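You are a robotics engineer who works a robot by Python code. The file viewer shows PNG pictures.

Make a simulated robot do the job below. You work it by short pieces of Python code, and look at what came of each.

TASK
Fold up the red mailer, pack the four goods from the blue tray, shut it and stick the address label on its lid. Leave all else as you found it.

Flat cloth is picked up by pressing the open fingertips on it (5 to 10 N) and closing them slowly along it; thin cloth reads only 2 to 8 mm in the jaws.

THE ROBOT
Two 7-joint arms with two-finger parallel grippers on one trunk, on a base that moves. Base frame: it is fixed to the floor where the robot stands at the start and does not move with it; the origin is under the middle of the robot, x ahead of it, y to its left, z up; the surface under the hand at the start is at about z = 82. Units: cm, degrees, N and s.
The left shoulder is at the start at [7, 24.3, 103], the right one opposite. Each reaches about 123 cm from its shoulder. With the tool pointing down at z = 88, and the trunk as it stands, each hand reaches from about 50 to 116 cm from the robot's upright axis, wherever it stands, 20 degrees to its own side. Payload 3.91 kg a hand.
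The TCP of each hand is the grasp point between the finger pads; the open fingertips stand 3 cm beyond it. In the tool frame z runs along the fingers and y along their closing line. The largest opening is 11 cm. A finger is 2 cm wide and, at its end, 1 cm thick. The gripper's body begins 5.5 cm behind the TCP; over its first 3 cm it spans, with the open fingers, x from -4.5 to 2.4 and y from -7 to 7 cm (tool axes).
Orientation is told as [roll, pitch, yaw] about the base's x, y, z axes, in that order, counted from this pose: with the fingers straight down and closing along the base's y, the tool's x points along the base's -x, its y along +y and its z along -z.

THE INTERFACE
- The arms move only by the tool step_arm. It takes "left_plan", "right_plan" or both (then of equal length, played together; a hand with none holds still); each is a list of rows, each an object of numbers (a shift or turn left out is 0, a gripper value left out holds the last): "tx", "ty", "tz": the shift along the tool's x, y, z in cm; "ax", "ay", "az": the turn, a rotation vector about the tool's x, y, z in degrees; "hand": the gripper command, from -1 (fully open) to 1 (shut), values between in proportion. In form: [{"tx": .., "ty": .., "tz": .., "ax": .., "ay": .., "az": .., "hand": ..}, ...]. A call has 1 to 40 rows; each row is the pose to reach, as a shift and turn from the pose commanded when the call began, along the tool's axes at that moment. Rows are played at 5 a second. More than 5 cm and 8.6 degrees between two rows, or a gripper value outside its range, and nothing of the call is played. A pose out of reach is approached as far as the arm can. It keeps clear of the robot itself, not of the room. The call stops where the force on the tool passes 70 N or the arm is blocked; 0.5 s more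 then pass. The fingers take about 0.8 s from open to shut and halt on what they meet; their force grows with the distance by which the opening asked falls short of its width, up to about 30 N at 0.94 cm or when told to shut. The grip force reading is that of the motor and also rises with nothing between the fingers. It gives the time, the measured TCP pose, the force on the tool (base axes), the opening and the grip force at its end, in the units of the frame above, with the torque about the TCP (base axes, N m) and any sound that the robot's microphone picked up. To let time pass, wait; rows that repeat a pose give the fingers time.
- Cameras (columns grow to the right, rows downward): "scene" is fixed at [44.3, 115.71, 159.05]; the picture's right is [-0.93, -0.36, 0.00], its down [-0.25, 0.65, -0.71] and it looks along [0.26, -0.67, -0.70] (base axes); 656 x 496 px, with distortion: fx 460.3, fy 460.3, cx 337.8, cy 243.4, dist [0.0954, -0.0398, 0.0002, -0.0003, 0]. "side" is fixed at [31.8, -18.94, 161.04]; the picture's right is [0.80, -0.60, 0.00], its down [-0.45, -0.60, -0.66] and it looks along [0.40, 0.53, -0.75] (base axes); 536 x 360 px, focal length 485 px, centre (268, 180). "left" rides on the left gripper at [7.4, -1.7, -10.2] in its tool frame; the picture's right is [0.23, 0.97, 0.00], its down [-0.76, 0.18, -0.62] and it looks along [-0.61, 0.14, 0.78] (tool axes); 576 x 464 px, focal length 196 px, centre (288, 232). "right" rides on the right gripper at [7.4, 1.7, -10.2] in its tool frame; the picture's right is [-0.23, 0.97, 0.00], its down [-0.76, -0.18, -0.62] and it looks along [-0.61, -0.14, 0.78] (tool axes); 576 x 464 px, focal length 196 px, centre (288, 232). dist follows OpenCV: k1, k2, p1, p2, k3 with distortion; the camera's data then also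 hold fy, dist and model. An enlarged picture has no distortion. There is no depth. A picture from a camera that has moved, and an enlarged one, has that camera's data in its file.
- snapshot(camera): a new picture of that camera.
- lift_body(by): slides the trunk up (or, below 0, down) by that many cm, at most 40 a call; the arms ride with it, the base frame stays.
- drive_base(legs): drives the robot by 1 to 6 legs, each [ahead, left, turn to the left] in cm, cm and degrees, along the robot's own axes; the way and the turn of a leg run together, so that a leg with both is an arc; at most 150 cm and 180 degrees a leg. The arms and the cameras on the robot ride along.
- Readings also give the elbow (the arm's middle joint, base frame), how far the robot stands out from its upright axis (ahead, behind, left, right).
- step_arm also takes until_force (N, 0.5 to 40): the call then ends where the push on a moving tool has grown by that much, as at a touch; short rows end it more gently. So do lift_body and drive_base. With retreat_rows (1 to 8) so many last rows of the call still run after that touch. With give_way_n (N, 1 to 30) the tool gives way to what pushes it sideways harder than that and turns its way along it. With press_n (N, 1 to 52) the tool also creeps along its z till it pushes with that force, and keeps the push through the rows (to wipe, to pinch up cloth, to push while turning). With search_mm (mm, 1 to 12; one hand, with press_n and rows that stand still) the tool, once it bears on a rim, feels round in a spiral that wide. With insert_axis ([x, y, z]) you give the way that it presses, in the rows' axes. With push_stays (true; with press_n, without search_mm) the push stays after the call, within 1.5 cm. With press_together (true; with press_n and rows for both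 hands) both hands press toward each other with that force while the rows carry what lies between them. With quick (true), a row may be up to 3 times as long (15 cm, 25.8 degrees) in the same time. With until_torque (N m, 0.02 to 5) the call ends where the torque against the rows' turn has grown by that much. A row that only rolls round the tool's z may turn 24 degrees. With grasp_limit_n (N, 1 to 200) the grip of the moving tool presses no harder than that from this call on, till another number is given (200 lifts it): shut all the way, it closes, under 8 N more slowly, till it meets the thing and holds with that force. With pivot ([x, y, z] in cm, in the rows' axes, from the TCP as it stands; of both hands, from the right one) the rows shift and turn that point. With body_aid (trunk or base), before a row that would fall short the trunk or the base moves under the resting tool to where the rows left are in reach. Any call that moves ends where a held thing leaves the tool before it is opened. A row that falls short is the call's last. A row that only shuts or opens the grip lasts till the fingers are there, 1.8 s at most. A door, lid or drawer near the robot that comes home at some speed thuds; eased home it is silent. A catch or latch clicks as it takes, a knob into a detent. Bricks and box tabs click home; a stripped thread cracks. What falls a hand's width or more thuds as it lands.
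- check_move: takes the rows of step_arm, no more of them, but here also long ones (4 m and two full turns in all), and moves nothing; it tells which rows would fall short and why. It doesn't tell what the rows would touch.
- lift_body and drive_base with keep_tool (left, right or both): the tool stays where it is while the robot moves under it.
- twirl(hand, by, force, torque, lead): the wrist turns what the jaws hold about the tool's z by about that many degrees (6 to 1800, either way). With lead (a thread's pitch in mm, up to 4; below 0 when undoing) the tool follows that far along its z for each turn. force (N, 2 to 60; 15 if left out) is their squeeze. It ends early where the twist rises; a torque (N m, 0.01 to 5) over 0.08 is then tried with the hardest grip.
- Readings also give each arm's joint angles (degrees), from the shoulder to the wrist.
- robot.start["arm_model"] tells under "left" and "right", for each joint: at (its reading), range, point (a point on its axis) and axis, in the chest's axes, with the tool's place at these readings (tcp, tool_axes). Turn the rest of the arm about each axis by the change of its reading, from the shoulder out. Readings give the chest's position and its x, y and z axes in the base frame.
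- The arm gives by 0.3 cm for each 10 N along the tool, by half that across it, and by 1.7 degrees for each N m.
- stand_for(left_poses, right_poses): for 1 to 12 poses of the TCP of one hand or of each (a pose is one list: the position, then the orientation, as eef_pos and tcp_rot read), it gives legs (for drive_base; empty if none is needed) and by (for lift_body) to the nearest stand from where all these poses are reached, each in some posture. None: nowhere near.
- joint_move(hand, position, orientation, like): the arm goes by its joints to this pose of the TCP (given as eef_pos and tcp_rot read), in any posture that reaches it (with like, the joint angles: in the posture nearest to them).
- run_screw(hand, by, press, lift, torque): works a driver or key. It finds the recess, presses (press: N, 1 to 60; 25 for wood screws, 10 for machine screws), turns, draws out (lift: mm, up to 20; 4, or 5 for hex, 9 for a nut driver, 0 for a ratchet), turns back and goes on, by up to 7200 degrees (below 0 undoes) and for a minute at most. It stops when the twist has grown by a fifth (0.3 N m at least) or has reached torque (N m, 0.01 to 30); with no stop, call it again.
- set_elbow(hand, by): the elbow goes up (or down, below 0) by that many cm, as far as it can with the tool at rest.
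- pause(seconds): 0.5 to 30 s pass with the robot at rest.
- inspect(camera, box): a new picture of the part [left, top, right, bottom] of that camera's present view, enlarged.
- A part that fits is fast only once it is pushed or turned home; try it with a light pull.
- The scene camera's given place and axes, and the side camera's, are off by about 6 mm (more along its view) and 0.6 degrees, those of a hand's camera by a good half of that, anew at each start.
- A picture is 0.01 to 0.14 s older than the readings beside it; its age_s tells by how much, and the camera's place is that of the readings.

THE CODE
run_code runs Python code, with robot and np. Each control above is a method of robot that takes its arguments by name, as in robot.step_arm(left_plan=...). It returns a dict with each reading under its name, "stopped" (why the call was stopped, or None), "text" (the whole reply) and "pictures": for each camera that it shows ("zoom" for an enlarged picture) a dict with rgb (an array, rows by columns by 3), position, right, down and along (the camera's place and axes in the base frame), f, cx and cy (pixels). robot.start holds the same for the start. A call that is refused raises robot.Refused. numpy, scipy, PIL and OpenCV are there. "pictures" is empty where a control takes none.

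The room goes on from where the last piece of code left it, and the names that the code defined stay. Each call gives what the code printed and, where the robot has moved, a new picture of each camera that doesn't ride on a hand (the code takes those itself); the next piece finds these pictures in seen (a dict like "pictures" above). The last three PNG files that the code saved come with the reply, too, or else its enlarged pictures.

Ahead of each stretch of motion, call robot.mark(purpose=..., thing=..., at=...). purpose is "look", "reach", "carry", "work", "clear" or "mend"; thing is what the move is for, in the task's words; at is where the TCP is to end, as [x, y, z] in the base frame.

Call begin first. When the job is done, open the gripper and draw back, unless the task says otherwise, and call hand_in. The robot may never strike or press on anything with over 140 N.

Request:
begin()

```text
The code runs in /workdir/runs/start0.
clock: 0.0
left_eef_pos: [64.42, 58.74, 107.11]
left_tcp_rot: [0.1, 0.1, 0.0]
left_contact_force: [0.6, -0.4, 0.4]
left_torque: [-0.02, 0.01, -0.01]
left_gripper_width: 10.99
left_grip_force: 0.0
left_joint angles: [91.0, 77.2, -64.4, 103.7, 96.7, -115.4, 28.0]
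left_elbow: [22.24, 76.07, 104.76]
right_eef_pos: [73.71, -6.24, 109.08]
right_tcp_rot: [-0.1, 0.0, 0.0]
right_contact_force: [0.2, -0.1, -0.3]
right_torque: [-0.04, -0.02, 0.04]
right_gripper_width: 10.97
right_grip_force: 0.0
right_joint angles: [92.7, 29.9, -64.9, 100.0, -83.0, 115.3, -107.9]
right_elbow: [55.28, -48.26, 106.99]
trunk travel left (down, up): [-47.5, 46.5]
robot x, y, heading: [-0.11, 0.11, 0.0]
stands out: [79.5, 27.0, 85.0, 57.2]
chest position: [0.94, 0.3, 102.82]
chest axes: [[1.0, 0.0, -0.0088], [0.0, 1.0, -0.0031], [0.0088, 0.0031, 1.0]]
at 0 s; pictures: scene, side
```

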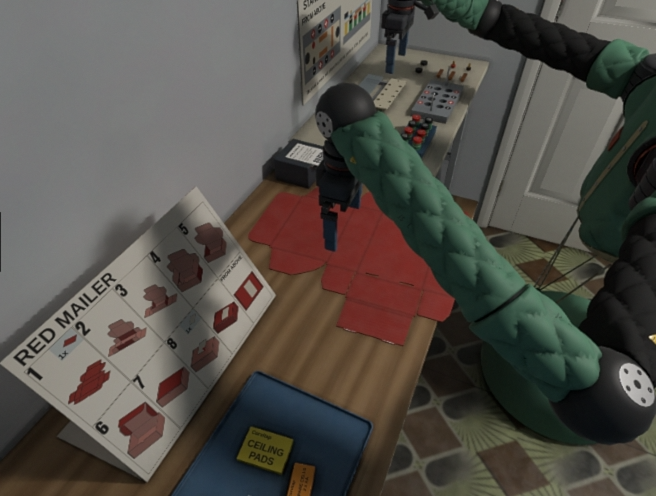

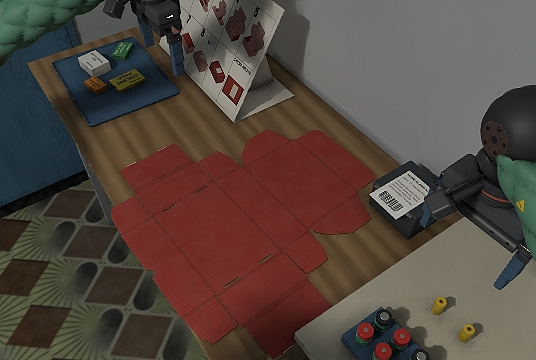

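```python
import os, json
from PIL import Image
print(robot.start.keys())
for k,v in robot.start['pictures'].items():
    print(k, {a:(b if a!='rgb' else b.shape) for a,b in v.items()})
def save(p,name,scale=1):
    im=Image.fromarray(np.asarray(p['rgb']).astype('uint8'))
    if scale!=1: im=im.resize((int(im.width*scale),int(im.height*scale)),Image.LANCZOS)
    im.save(name)
r=robot.inspect(camera='scene',box=[0,180,290,490]); save(r['pictures']['zoom'],'card.png'); print(r['pictures']['zoom']['rgb'].shape)
r=robot.inspect(camera='side',box=[100,110,400,360]); save(r['pictures']['zoom'],'blank.png')
print(robot.start['arm_model'])
```

```text
dict_keys(['stopped', 'text', 'clock', 'left_eef_pos', 'left_tcp_rot', 'left_contact_force', 'left_torque', 'left_gripper_width', 'left_grip_force', 'left_joint angles', 'left_elbow', 'right_eef_pos', 'right_tcp_rot', 'right_contact_force', 'right_torque', 'right_gripper_width', 'right_grip_force', 'right_joint angles', 'right_elbow', 'trunk travel left (down, up)', 'robot x, y, heading', 'stands out', 'chest position', 'chest axes', 'pictures', 'arm_model'])
scene {'position': array([ 44.3 , 115.71, 159.05]), 'right': array([-0.9336, -0.3582,  0.    ]), 'down': array([-0.2513,  0.6549, -0.7127]), 'along': array([ 0.2553, -0.6654, -0.7015]), 'f': 460.3, 'cx': 337.8, 'cy': 243.4, 'fy': 460.3, 'dist': array([ 0.0954, -0.0398,  0.0002, -0.0003,  0.    ]), 'model': 'radial', 'age_s': 0.097, 'rgb': (496, 656, 3)}
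right {'position': array([ 66.42,  -4.43, 119.37]), 'right': array([ 0.2256,  0.9742, -0.0031]), 'down': array([ 0.7618, -0.1744,  0.6238]), 'along': array([ 0.6073, -0.1431, -0.7816]), 'f': 196.1, 'cx': 288.0, 'cy': 232.0, 'age_s': 0.03, 'rgb': (464, 576, 3)}
left {'position': array([ 57.17,  57.05, 117.49]), 'right': array([-2.261e-01,  9.741e-01, -3.000e-04]), 'down': array([0.7626, 0.1772, 0.6222]), 'along': array([ 0.6061,  0.1404, -0.7828]), 'f': 196.1, 'cx': 288.0, 'cy': 232.0, 'age_s': 0.049, 'rgb': (464, 576, 3)}
side {'position': array([ 31.8 , -18.94, 161.04]), 'right': array([ 0.798 , -0.6027,  0.    ]), 'down': array([-0.4526, -0.5993, -0.6602]), 'along': array([ 0.3979,  0.5269, -0.751 ]), 'f': 484.8, 'cx': 268.0, 'cy': 180.0, 'age_s': 0.072, 'rgb': (360, 536, 3)}
(502, 656, 3)
{'left': {'at': [91.03, 77.22, -64.39, 103.74, 96.66, -115.41, 28.03], 'range': [[-66.0, 170.0], [-23.0, 147.0], [-147.0, 147.0], [2.0, 144.0], [-164.0, 164.0], [-115.0, 115.0], [-172.0, 172.0]], 'point': [[6.09, 15.26, 0.18], [6.09, 23.93, 0.2], [9.68, 39.75, 0.35], [21.27, 75.92, 2.38], [35.45, 72.44, 9.84], [62.28, 57.95, 24.77], [62.37, 57.98, 19.27]], 'axis': [[0.0, -1.0, -0.0031], [-0.0268, -0.0031, 0.9996], [-0.2212, -0.9752, -0.009], [0.4455, -0.0928, -0.8904], [-0.7902, 0.4268, -0.4399], [-0.4697, -0.8828, -0.0128], [-0.0166, -0.0056, 0.9998]], 'slides': [False, False, False, False, False, False, False], 'tcp': [62.59, 58.06, 5.77], 'tool_axes': [[-0.9999, -0.0001, -0.0166], [-0.0002, 1.0, 0.0056], [0.0166, 0.0056, -0.9998]]}, 'right': {'at': [92.66, 29.87, -64.91, 99.98, -83.02, 115.28, -107.89], 'range': [[-66.0, 170.0], [-23.0, 147.0], [-147.0, 147.0], [2.0, 144.0], [-164.0, 164.0], [-115.0, 115.0], [-172.0, 172.0]], 'point': [[6.09, -15.91, 0.08], [6.09, -24.57, 0.05], [20.14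, -32.66, 0.8], [54.5, -48.61, 4.23], [62.26, -36.21, 11.65], [71.44, -7.07, 26.45], [71.53, -7.05, 20.95]], 'axis': [[0.0, -1.0, -0.0031], [0.0552, 0.0031, -0.9985], [0.8658, -0.4982, 0.0463], [-0.2609, -0.3705, 0.8915], [0.2705, 0.8584, 0.4359], [-0.9515, 0.3072, -0.0145], [0.0169, 0.005, -0.9998]], 'slides': [False, False, False, False, False, False, False], 'tcp': [71.76, -6.98, 7.45], 'tool_axes': [[-0.9999, 0.0001, -0.0169], [0.0, 1.0, 0.005], [0.0169, 0.005, -0.9998]]}}
at 0 s; pictures: card.png, blank.png
```

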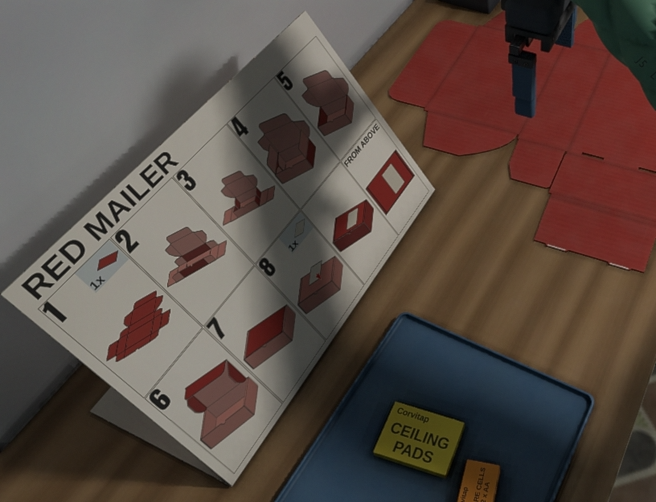

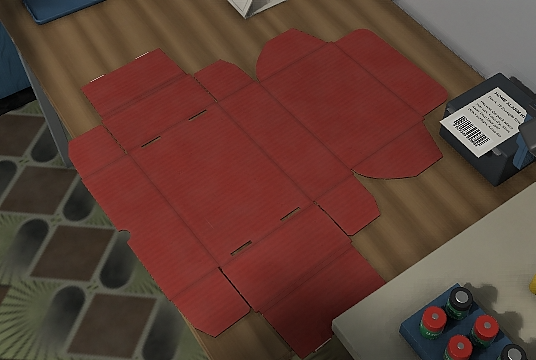

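```python
import cv2
def cam_ray(p,u,v):
    if 'dist' in p and p.get('dist') is not None and np.any(np.asarray(p['dist'])!=0):
        K=np.array([[p['f'],0,p['cx']],[0,p.get('fy',p['f']),p['cy']],[0,0,1.]])
        x,y=cv2.undistortPoints(np.array([[[u,v]]],float),K,np.array(p['dist']))[0,0]
    else:
        x=(u-p['cx'])/p['f']; y=(v-p['cy'])/p.get('fy',p['f'])
    d=np.array(p['along'])+x*np.array(p['right'])+y*np.array(p['down'])
    return np.array(p['position'],float), d/np.linalg.norm(d)
def on_z(p,u,v,z):
    o,d=cam_ray(p,u,v); return o+d*(z-o[2])/d[2]
def proj(p,P):
    P=np.atleast_2d(np.array(P,float))-np.array(p['position'])
    x=P@np.array(p['right']); y=P@np.array(p['down']); z=P@np.array(p['along'])
    x=x/z;y=y/z
    if p.get('dist') is not None:
        k1,k2,p1,p2,k3=p['dist']; r2=x*x+y*y; rad=1+k1*r2+k2*r2**2+k3*r2**3
        x,y=x*rad+2*p1*x*y+p2*(r2+2*x*x), y*rad+p1*(r2+2*y*y)+2*p2*x*y
    return np.stack([p['cx']+p['f']*x,p['cy']+p.get('fy',p['f'])*y],1)
def tri(obs):
    A=np.zeros((3,3));b=np.zeros(3)
    for p,u,v in obs:
        o,d=cam_ray(p,u,v); M=np.eye(3)-np.outer(d,d); A+=M;b+=M@o
    X=np.linalg.solve(A,b)
    return X,[float(np.linalg.norm(np.cross(X-cam_ray(p,u,v)[0],cam_ray(p,u,v)[1]))) for p,u,v in obs]
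for i,b in enumerate([[55,290,175,410],[130,200,250,320],[100,360,220,480]]):
    r=robot.inspect(camera='scene',box=b); save(r['pictures']['zoom'],f'card{i}.png',1.5)
    print({a:(b if a!='rgb' else b.shape) for a,b in r['pictures']['zoom'].items()})
```

```text
{'position': array([ 44.3 , 115.71, 159.05]), 'right': array([-0.9336, -0.3582,  0.    ]), 'down': array([-0.2513,  0.6549, -0.7127]), 'along': array([ 0.2553, -0.6654, -0.7015]), 'f': 1958.5, 'cx': 1251.0, 'cy': -192.4, 'age_s': 0.097, 'rgb': (502, 656, 3)}
{'position': array([ 44.3 , 115.71, 159.05]), 'right': array([-0.9336, -0.3582,  0.    ]), 'down': array([-0.2513,  0.6549, -0.7127]), 'along': array([ 0.2553, -0.6654, -0.7015]), 'f': 1935.0, 'cx': 940.5, 'cy': 181.5, 'age_s': 0.097, 'rgb': (502, 656, 3)}
{'position': array([ 44.3 , 115.71, 159.05]), 'right': array([-0.9336, -0.3582,  0.    ]), 'down': array([-0.2513,  0.6549, -0.7127]), 'along': array([ 0.2553, -0.6654, -0.7015]), 'f': 1975.9, 'cx': 1071.3, 'cy': -487.7, 'age_s': 0.097, 'rgb': (502, 656, 3)}
at 0 s; pictures: card0.png, card1.png, card2.png
```

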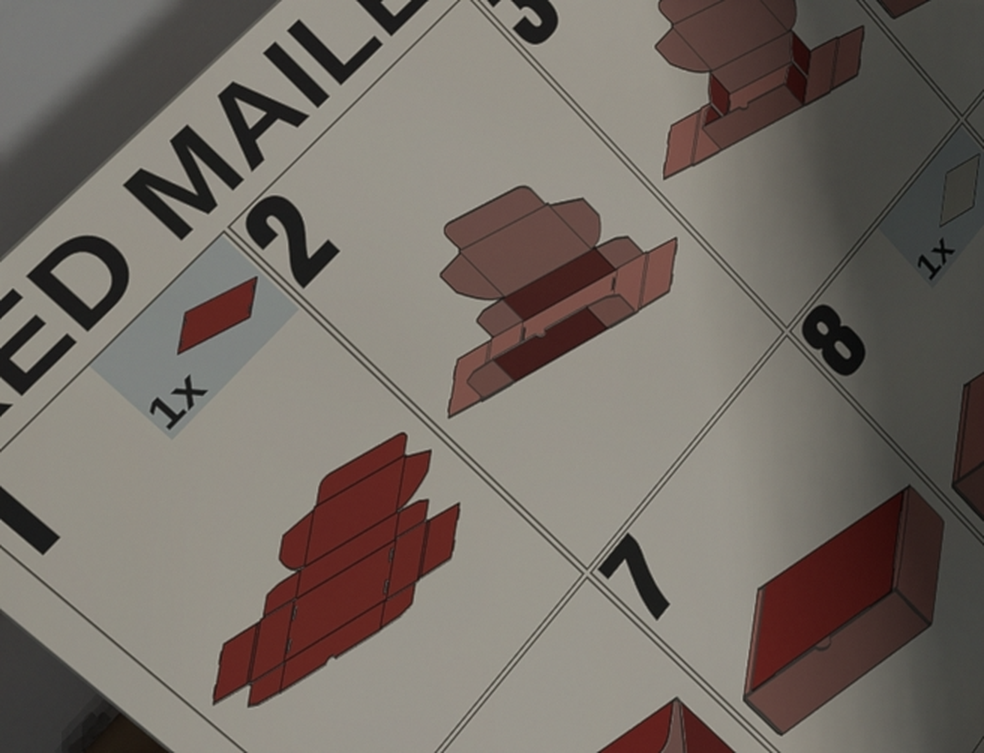

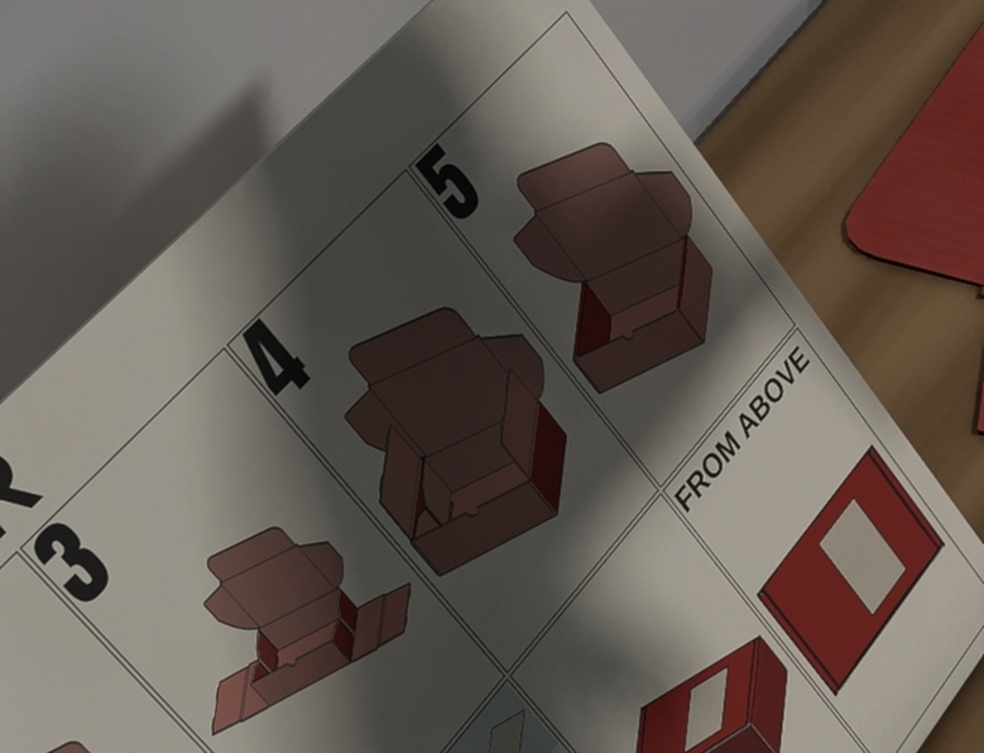

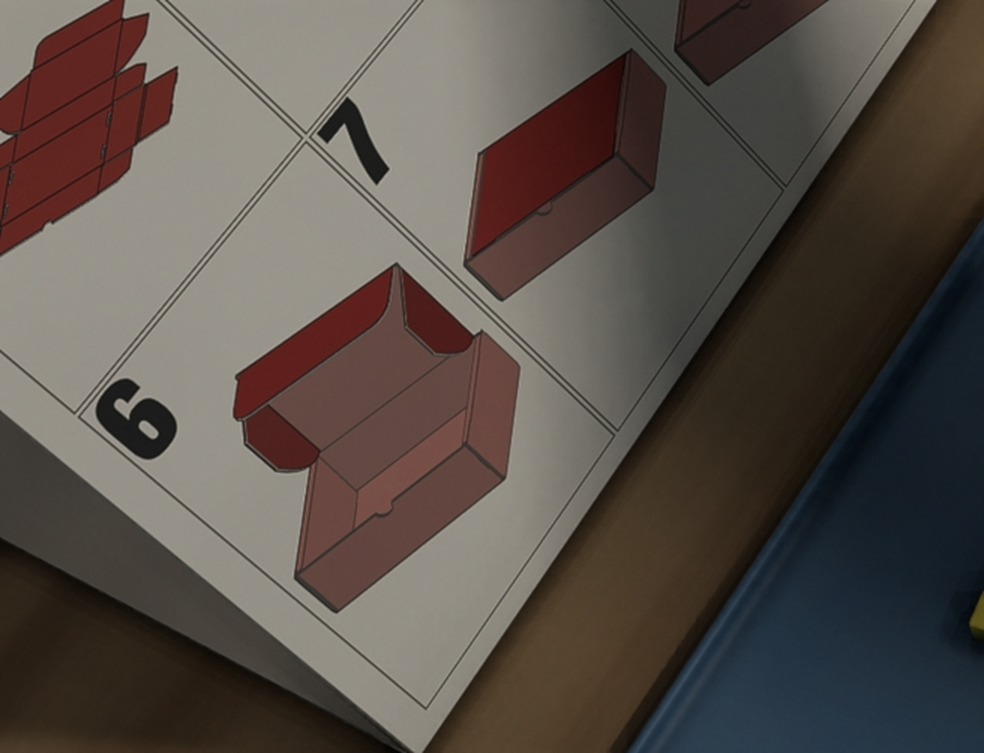

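```python
r=robot.inspect(camera='scene',box=[175,265,275,375]); save(r['pictures']['zoom'],'card3.png',1.5)
P0={}
for c in ['left','right','side','scene']:
    P0[c]=robot.snapshot(camera=c)['pictures'][c]
save(P0['left'],'l.png',1.6); save(P0['right'],'r.png',1.6)
```

```text
at 0 s; pictures: card3.png, l.png, r.png
```

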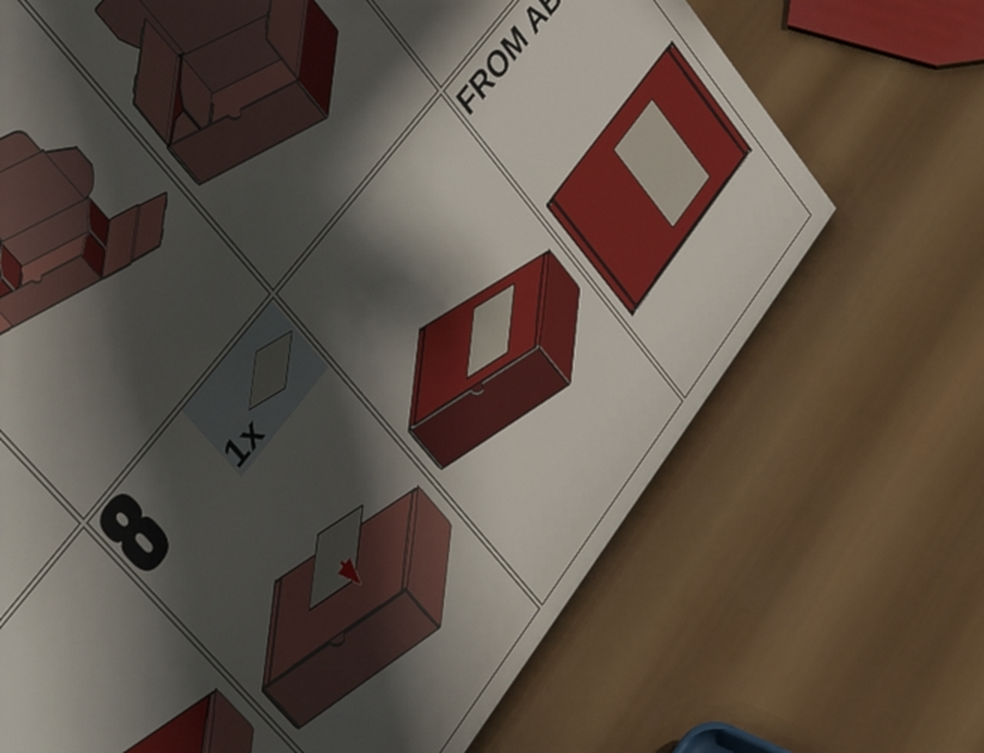

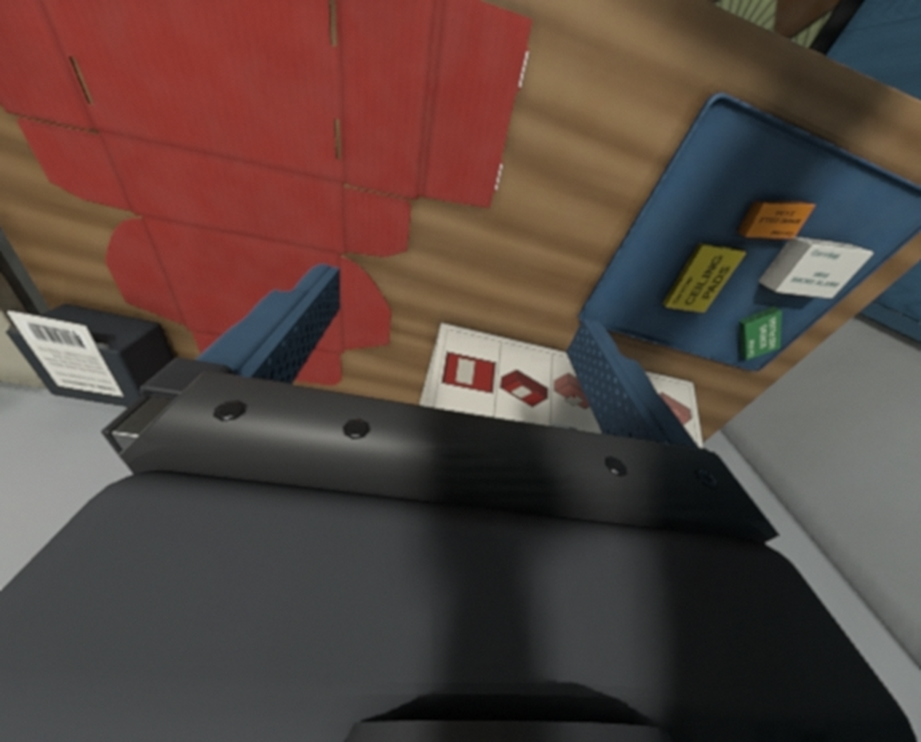

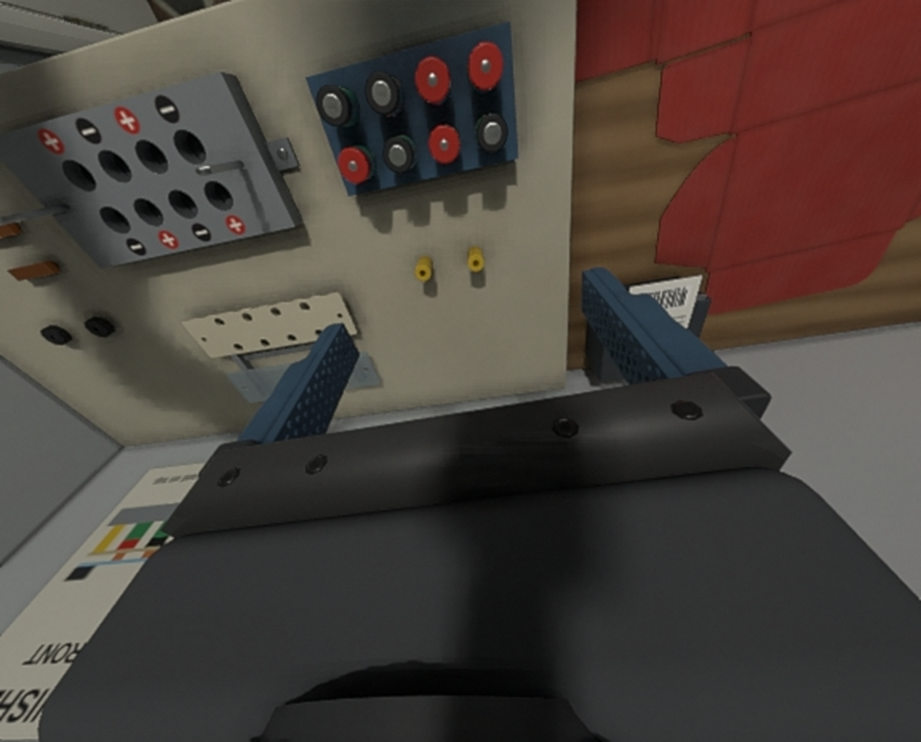

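```python
Z={}
def zoom(cam,box,name,scale=1.5,grid=True):
    p=robot.inspect(camera=cam,box=box)['pictures']['zoom']
    Z[name]=p
    im=np.asarray(p['rgb']).astype('uint8').copy()
    im=cv2.resize(im,None,fx=scale,fy=scale,interpolation=cv2.INTER_CUBIC)
    if grid:
        H,W=p['rgb'].shape[:2]
        for u in range(0,W,50):
            cv2.line(im,(int((u+.5)*scale),0),(int((u+.5)*scale),8),(255,255,0),1); cv2.putText(im,str(u),(int(u*scale)+2,20),0,0.4,(255,255,0),1)
        for v in range(0,H,50):
            cv2.line(im,(0,int((v+.5)*scale)),(8,int((v+.5)*scale)),(255,255,0),1); cv2.putText(im,str(v),(10,int(v*scale)+4),0,0.4,(255,255,0),1)
    Image.fromarray(im).save(name+'.png')
    return p
zoom('side',[100,120,280,250],'s1',2)
zoom('scene',[300,230,470,360],'c1',2)
zoom('scene',[235,130,385,290],'c2',2)
```

```text
at 0 s; pictures: s1.png, c1.png, c2.png
```

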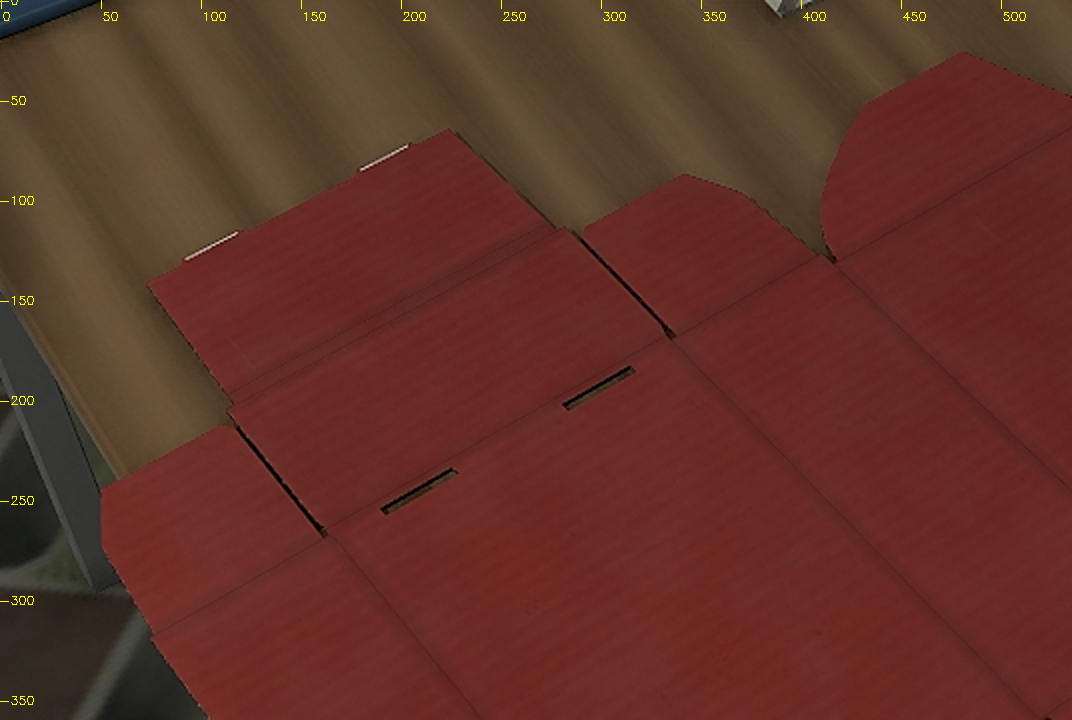

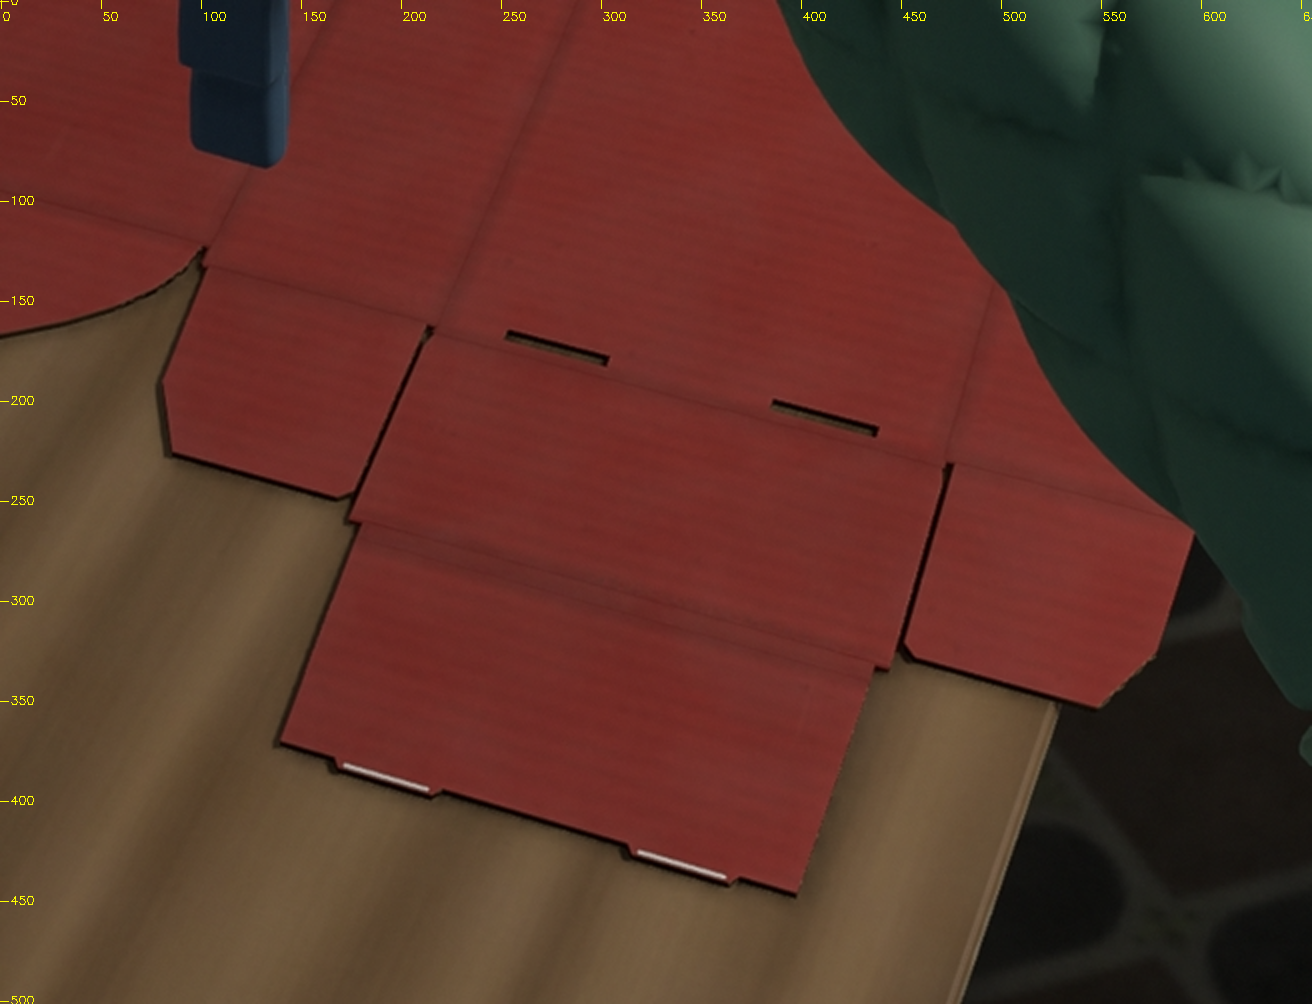

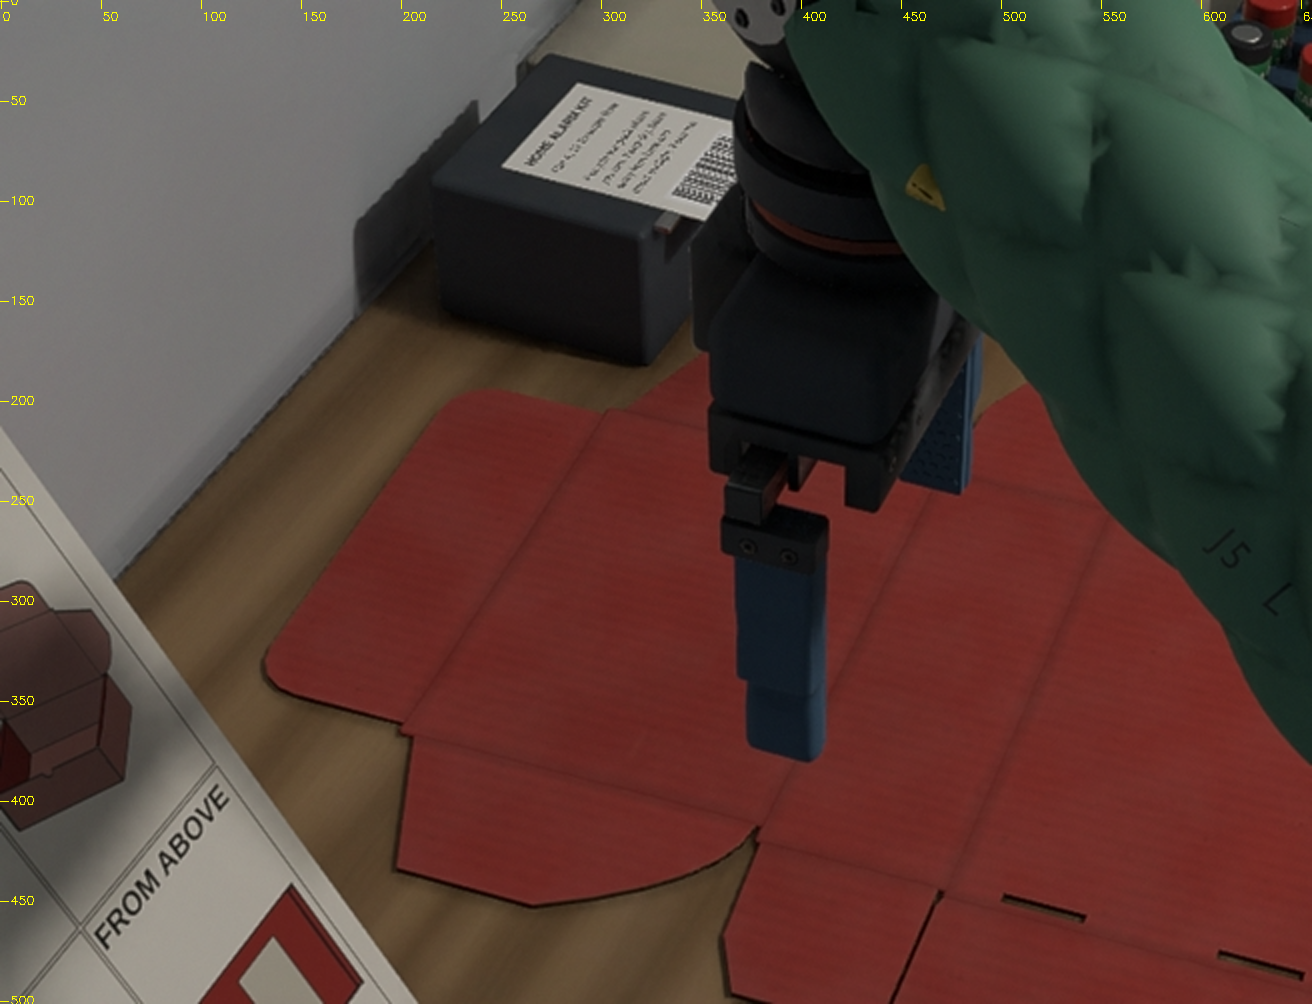

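```python
pairs={'innerFL':((147/2,285/2),(797/2,893/2)),'innerBL':((450/2,129/2),(281/2,740/2)),'baseFL':((325/2,533/2),(948/2,465/2)),'baseBL':((672/2,335/2),(430/2,327/2)),
'lidBL':((835/2,261/2),(204/2,248/2)),'frontL':((152/2,637/2),(1195/2,531/2))}
for k,(a,b) in pairs.items():
    X,e=tri([(Z['s1'],*a),(Z['c1'],*b)]); print(k,X.round(2),np.round(e,2))
def ortho(p,x0,x1,y0,y1,z,s=12,name=None,grid=5):
    # picture: up = +x, left=+y
    ys=np.arange(y1,y0,-1/s); xs=np.arange(x1,x0,-1/s)
    Y,X=np.meshgrid(ys,xs)
    P=np.stack([X.ravel(),Y.ravel(),np.full(X.size,z)],1)
    uv=proj(p,P).astype('float32')
    front=((P-np.array(p['position']))@np.array(p['along']))>0
    uv[~front]=-100
    im=cv2.remap(np.asarray(p['rgb']).astype('uint8'),uv[:,0].reshape(X.shape),uv[:,1].reshape(X.shape),cv2.INTER_CUBIC)
    if grid:
        for x in range(int(np.ceil(x0/grid))*grid,int(x1)+1,grid):
            v=int(round((x1-x)*s)); cv2.line(im,(0,v),(10,v),(255,255,0),1); cv2.putText(im,str(x),(12,v+4),0,0.4,(255,255,0),1)
            for y in range(int(np.ceil(y0/grid))*grid,int(y1)+1,grid):
                u=int(round((y1-y)*s)); cv2.drawMarker(im,(u,v),(0,255,255),0,5,1)
        for y in range(int(np.ceil(y0/grid))*grid,int(y1)+1,grid):
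            u=int(round((y1-y)*s)); cv2.line(im,(u,0),(u,10),(255,255,0),1); cv2.putText(im,str(y),(u-8,22),0,0.4,(255,255,0),1)
    if name: Image.fromarray(im).save(name+'.png')
    return im
```

```text
innerFL [50.33 61.98 78.17] [0.38 0.38]
innerBL [64.89 62.39 78.29] [0.23 0.23]
baseFL [50.11 46.1  77.97] [0.35 0.35]
baseBL [66.19 46.52 78.08] [0.22 0.22]
lidBL [73.9  45.9  78.05] [0.17 0.17]
frontL [42.76 45.78 77.77] [0.47 0.47]
at 0 s; pictures: none, as the robot has not moved
```

```python
pz=robot.inspect(camera='side',box=[100,110,400,360])['pictures']['zoom']; Z['sall']=pz
ortho(pz,38,105,0,70,78.1,s=14,name='o_side')
ortho(P0['left'],38,105,0,110,78.1,s=10,name='o_left')
ortho(P0['scene'],38,105,0,110,78.1,s=10,name='o_scene')
```

```text
at 0 s; pictures: o_side.png, o_left.png, o_scene.png
```

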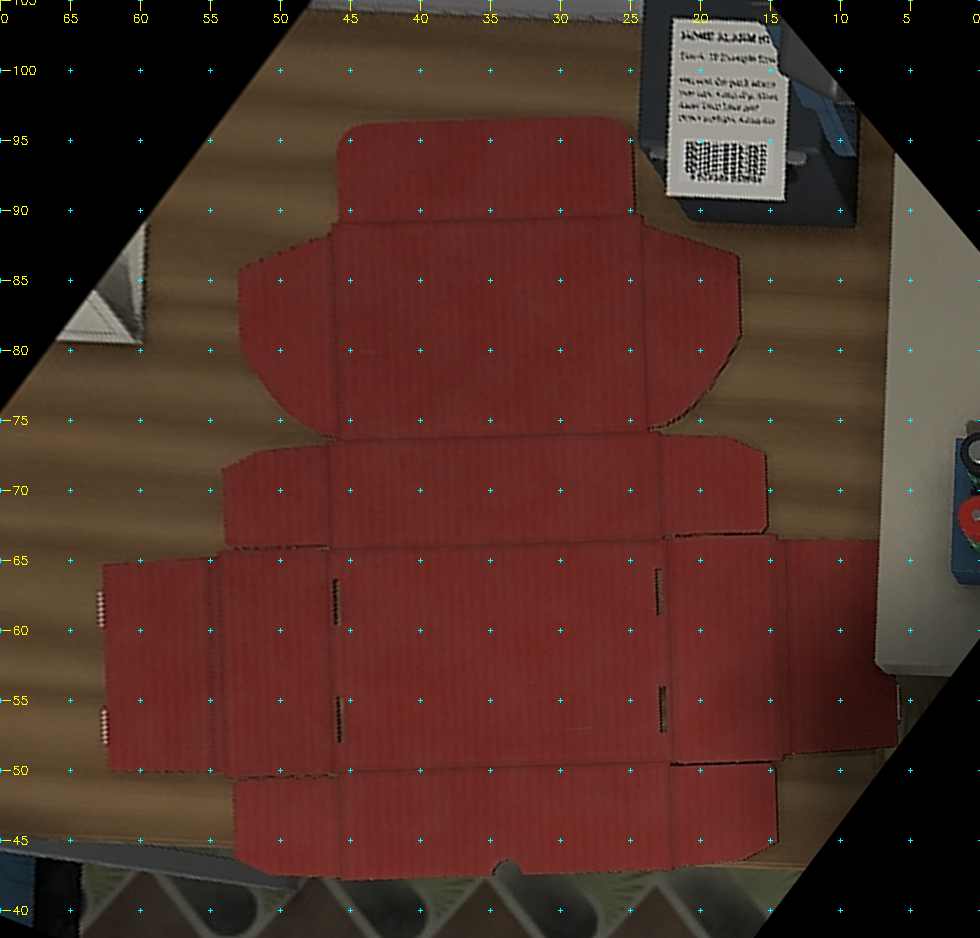

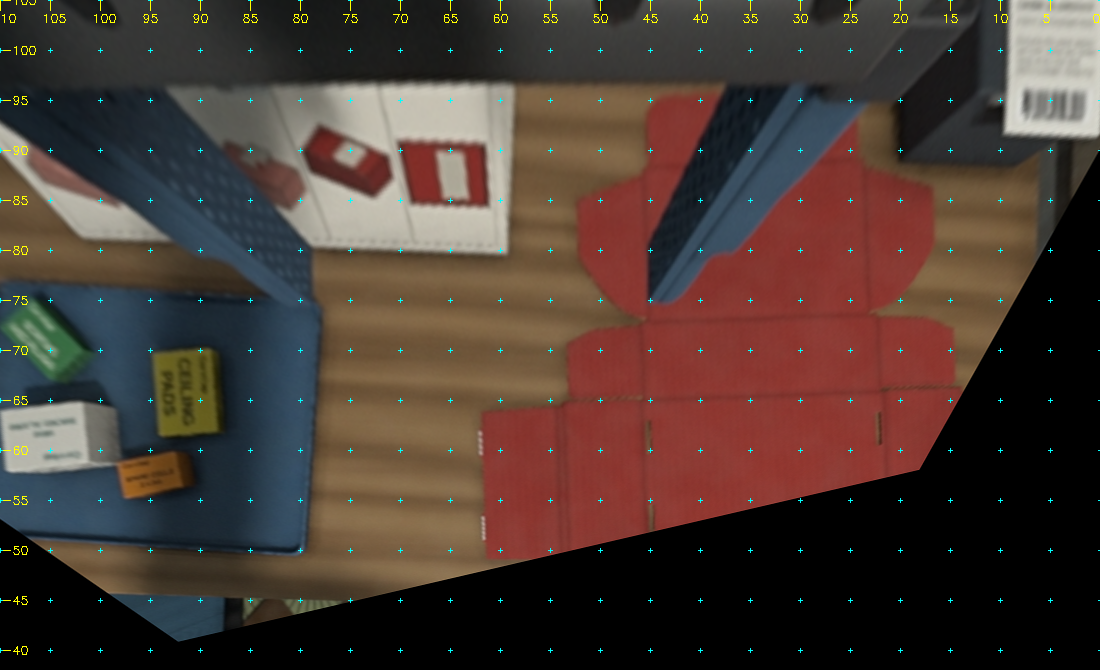

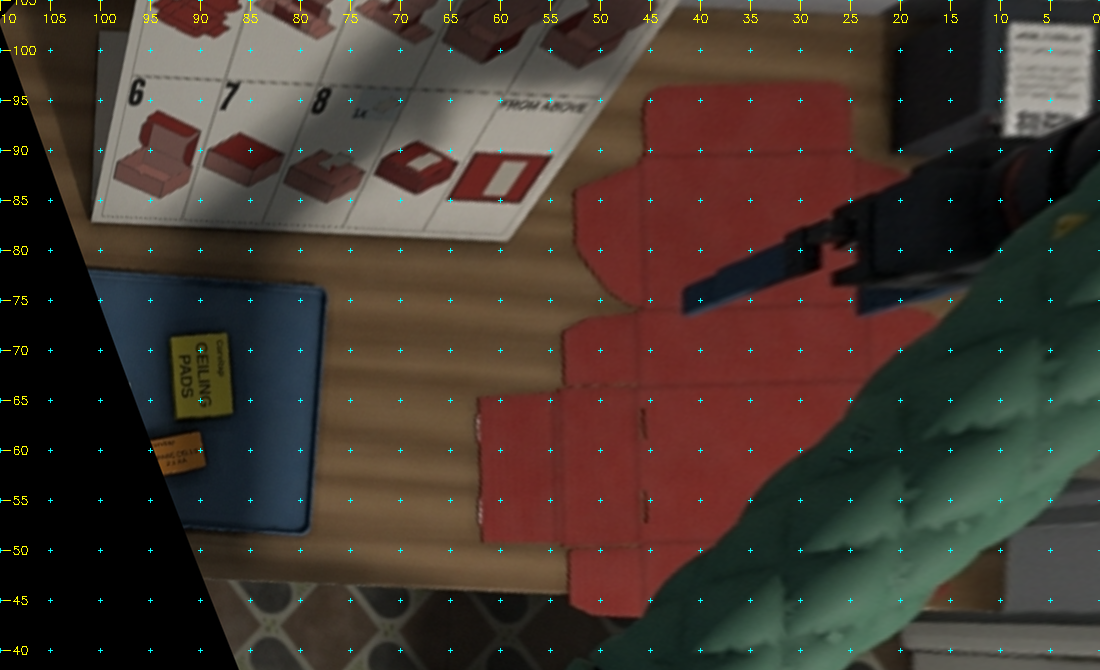

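```python
zoom('scene',[330,300,420,355],'c3',2)
zoom('side',[170,240,320,360],'s2',2)
zoom('side',[355,150,465,250],'s3',2)
```

```text
at 0 s; pictures: c3.png, s2.png, s3.png
```

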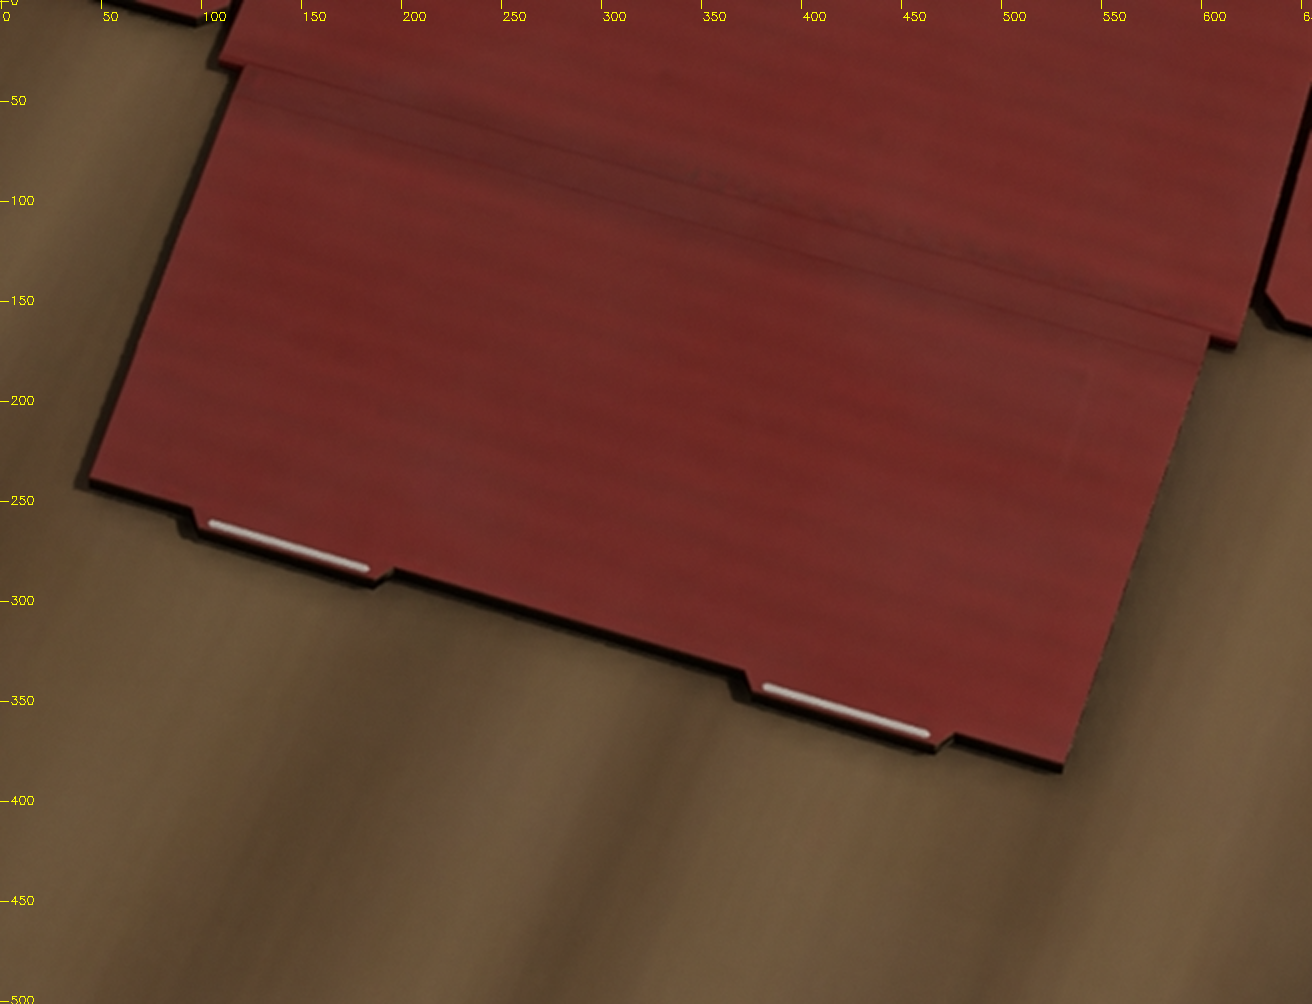

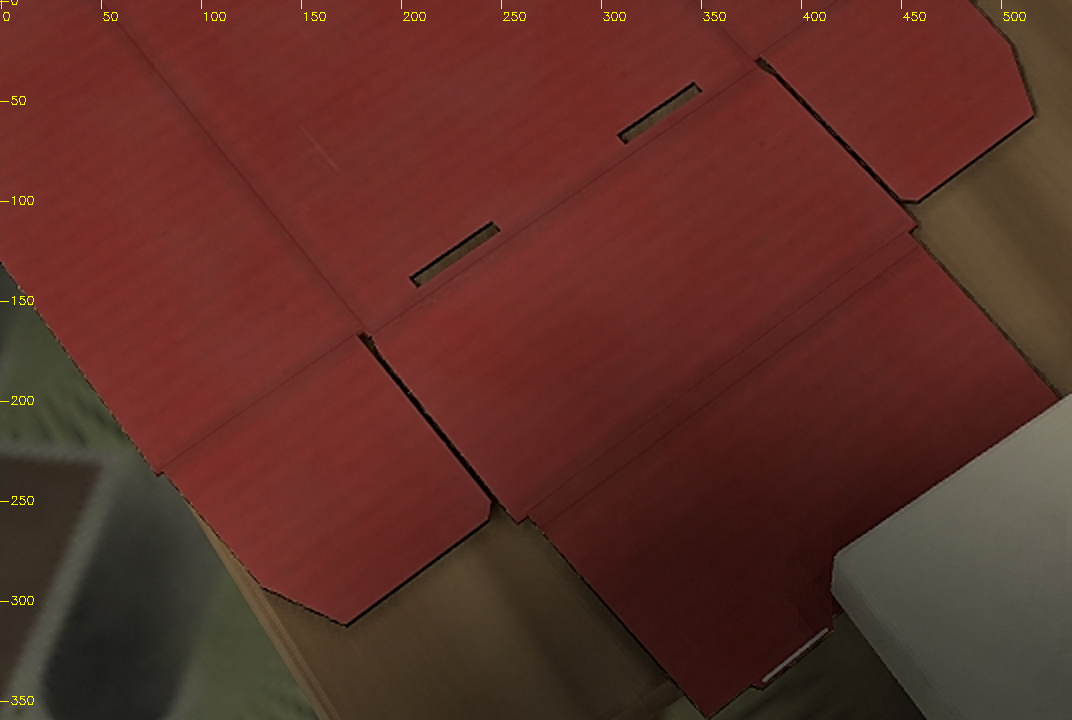

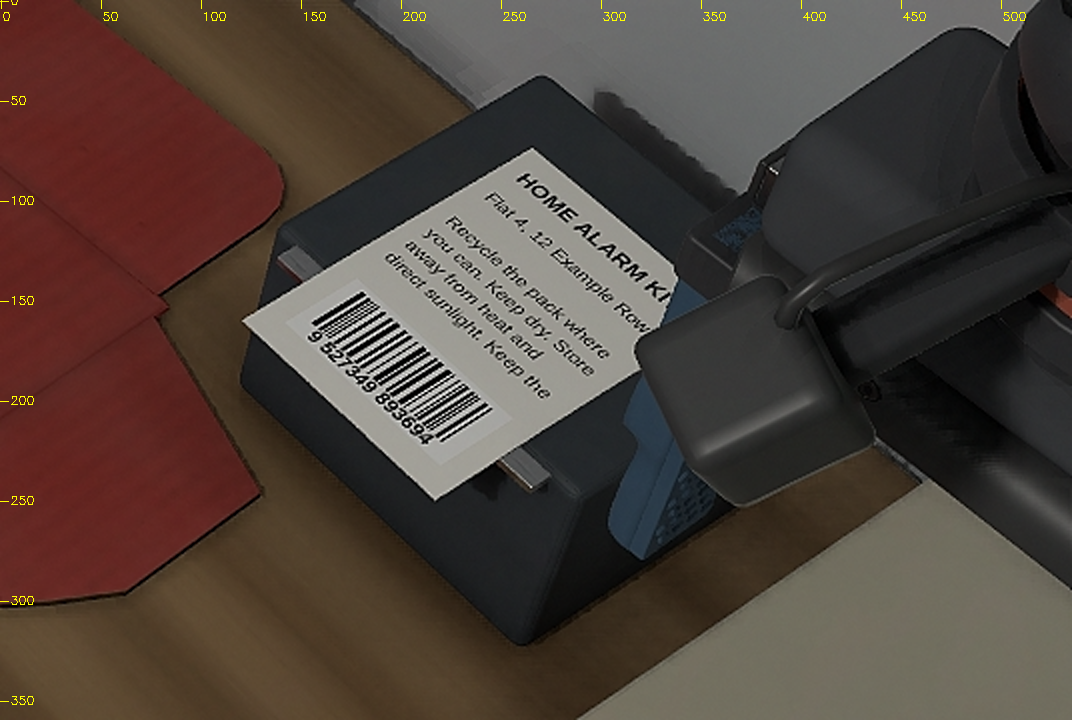

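```python
zoom('side',[40,25,190,130],'s4',2)
zoom('left',[390,100,560,240],'l4',2)
zoom('scene',[370,20,500,170],'c4',2)
print(tri([(P0['right'],476/1.6,258/1.6),(P0['side'],441,300)]))
print(tri([(P0['right'],424/1.6,266/1.6),(P0['side'],468,328)]))
for z in [82,86,88,90,92,94]:
    print(z, on_z(Z['s2'],833/2,555/2,z).round(1), on_z(Z['s3'],925/2,482/2,z).round(1), on_z(P0['right'],566/1.6,388/1.6,z).round(1), on_z(P0['right'],576/1.6,10/1.6,z).round(1))
print('table right edge',on_z(Z['s2'],680/2,680/2,78).round(1),on_z(Z['s2'],625/2,715/2,78).round(1),on_z(Z['s3'],920/2,480/2,78).round(1))
print('label corner',tri([(Z['s3'],533/2,148/2),(Z['c2'],502/2,166/2)]))
print('label corner FL',tri([(Z['s3'],243/2,320/2),(P0['right'],703/1.6,275/1.6)]))
print('label corner FR',tri([(Z['s3'],435/2,499/2),(P0['right'],629/1.6,286/1.6)]))
```

```text
(array([77.3665438 , -5.65642558, 87.74176421]), [0.2414803196292528, 0.2414803196292449])
(array([ 77.46547062, -11.26868817,  86.64565973]), [0.3710027638107836, 0.3710027638107806])
82 [56.5  6.2 82. ] [99.5  4.5 82. ] [102.5   4.3  82. ] [61.8  5.9 82. ]
86 [55.2  5.  86. ] [96.   3.3 86. ] [98.7  3.3 86. ] [62.3  4.8 86. ]
88 [54.6  4.3 88. ] [94.3  2.7 88. ] [96.7  2.9 88. ] [62.5  4.3 88. ]
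90 [54.   3.7 90. ] [92.6  2.1 90. ] [94.8  2.4 90. ] [62.8  3.7 90. ]
92 [53.3  3.1 92. ] [90.9  1.5 92. ] [92.9  1.9 92. ] [63.   3.1 92. ]
94 [52.7  2.4 94. ] [89.2  0.9 94. ] [90.9  1.5 94. ] [63.3  2.6 94. ]
table right edge [51.8  7.3 78. ] [49.9  7.4 78. ] [102.8   5.8  78. ]
label corner (array([97.48338007, 18.31927099, 85.14371129]), [0.07544790094993602, 0.07544790094994545])
label corner FL (array([85.03585045, 18.051627  , 86.43126614]), [0.11795747509942106, 0.11795747509939983])
label corner FR (array([83.99782927, 10.06648502, 87.4387346 ]), [0.1912380142330222, 0.19123801423302086])
at 0 s; pictures: s4.png, l4.png, c4.png
```

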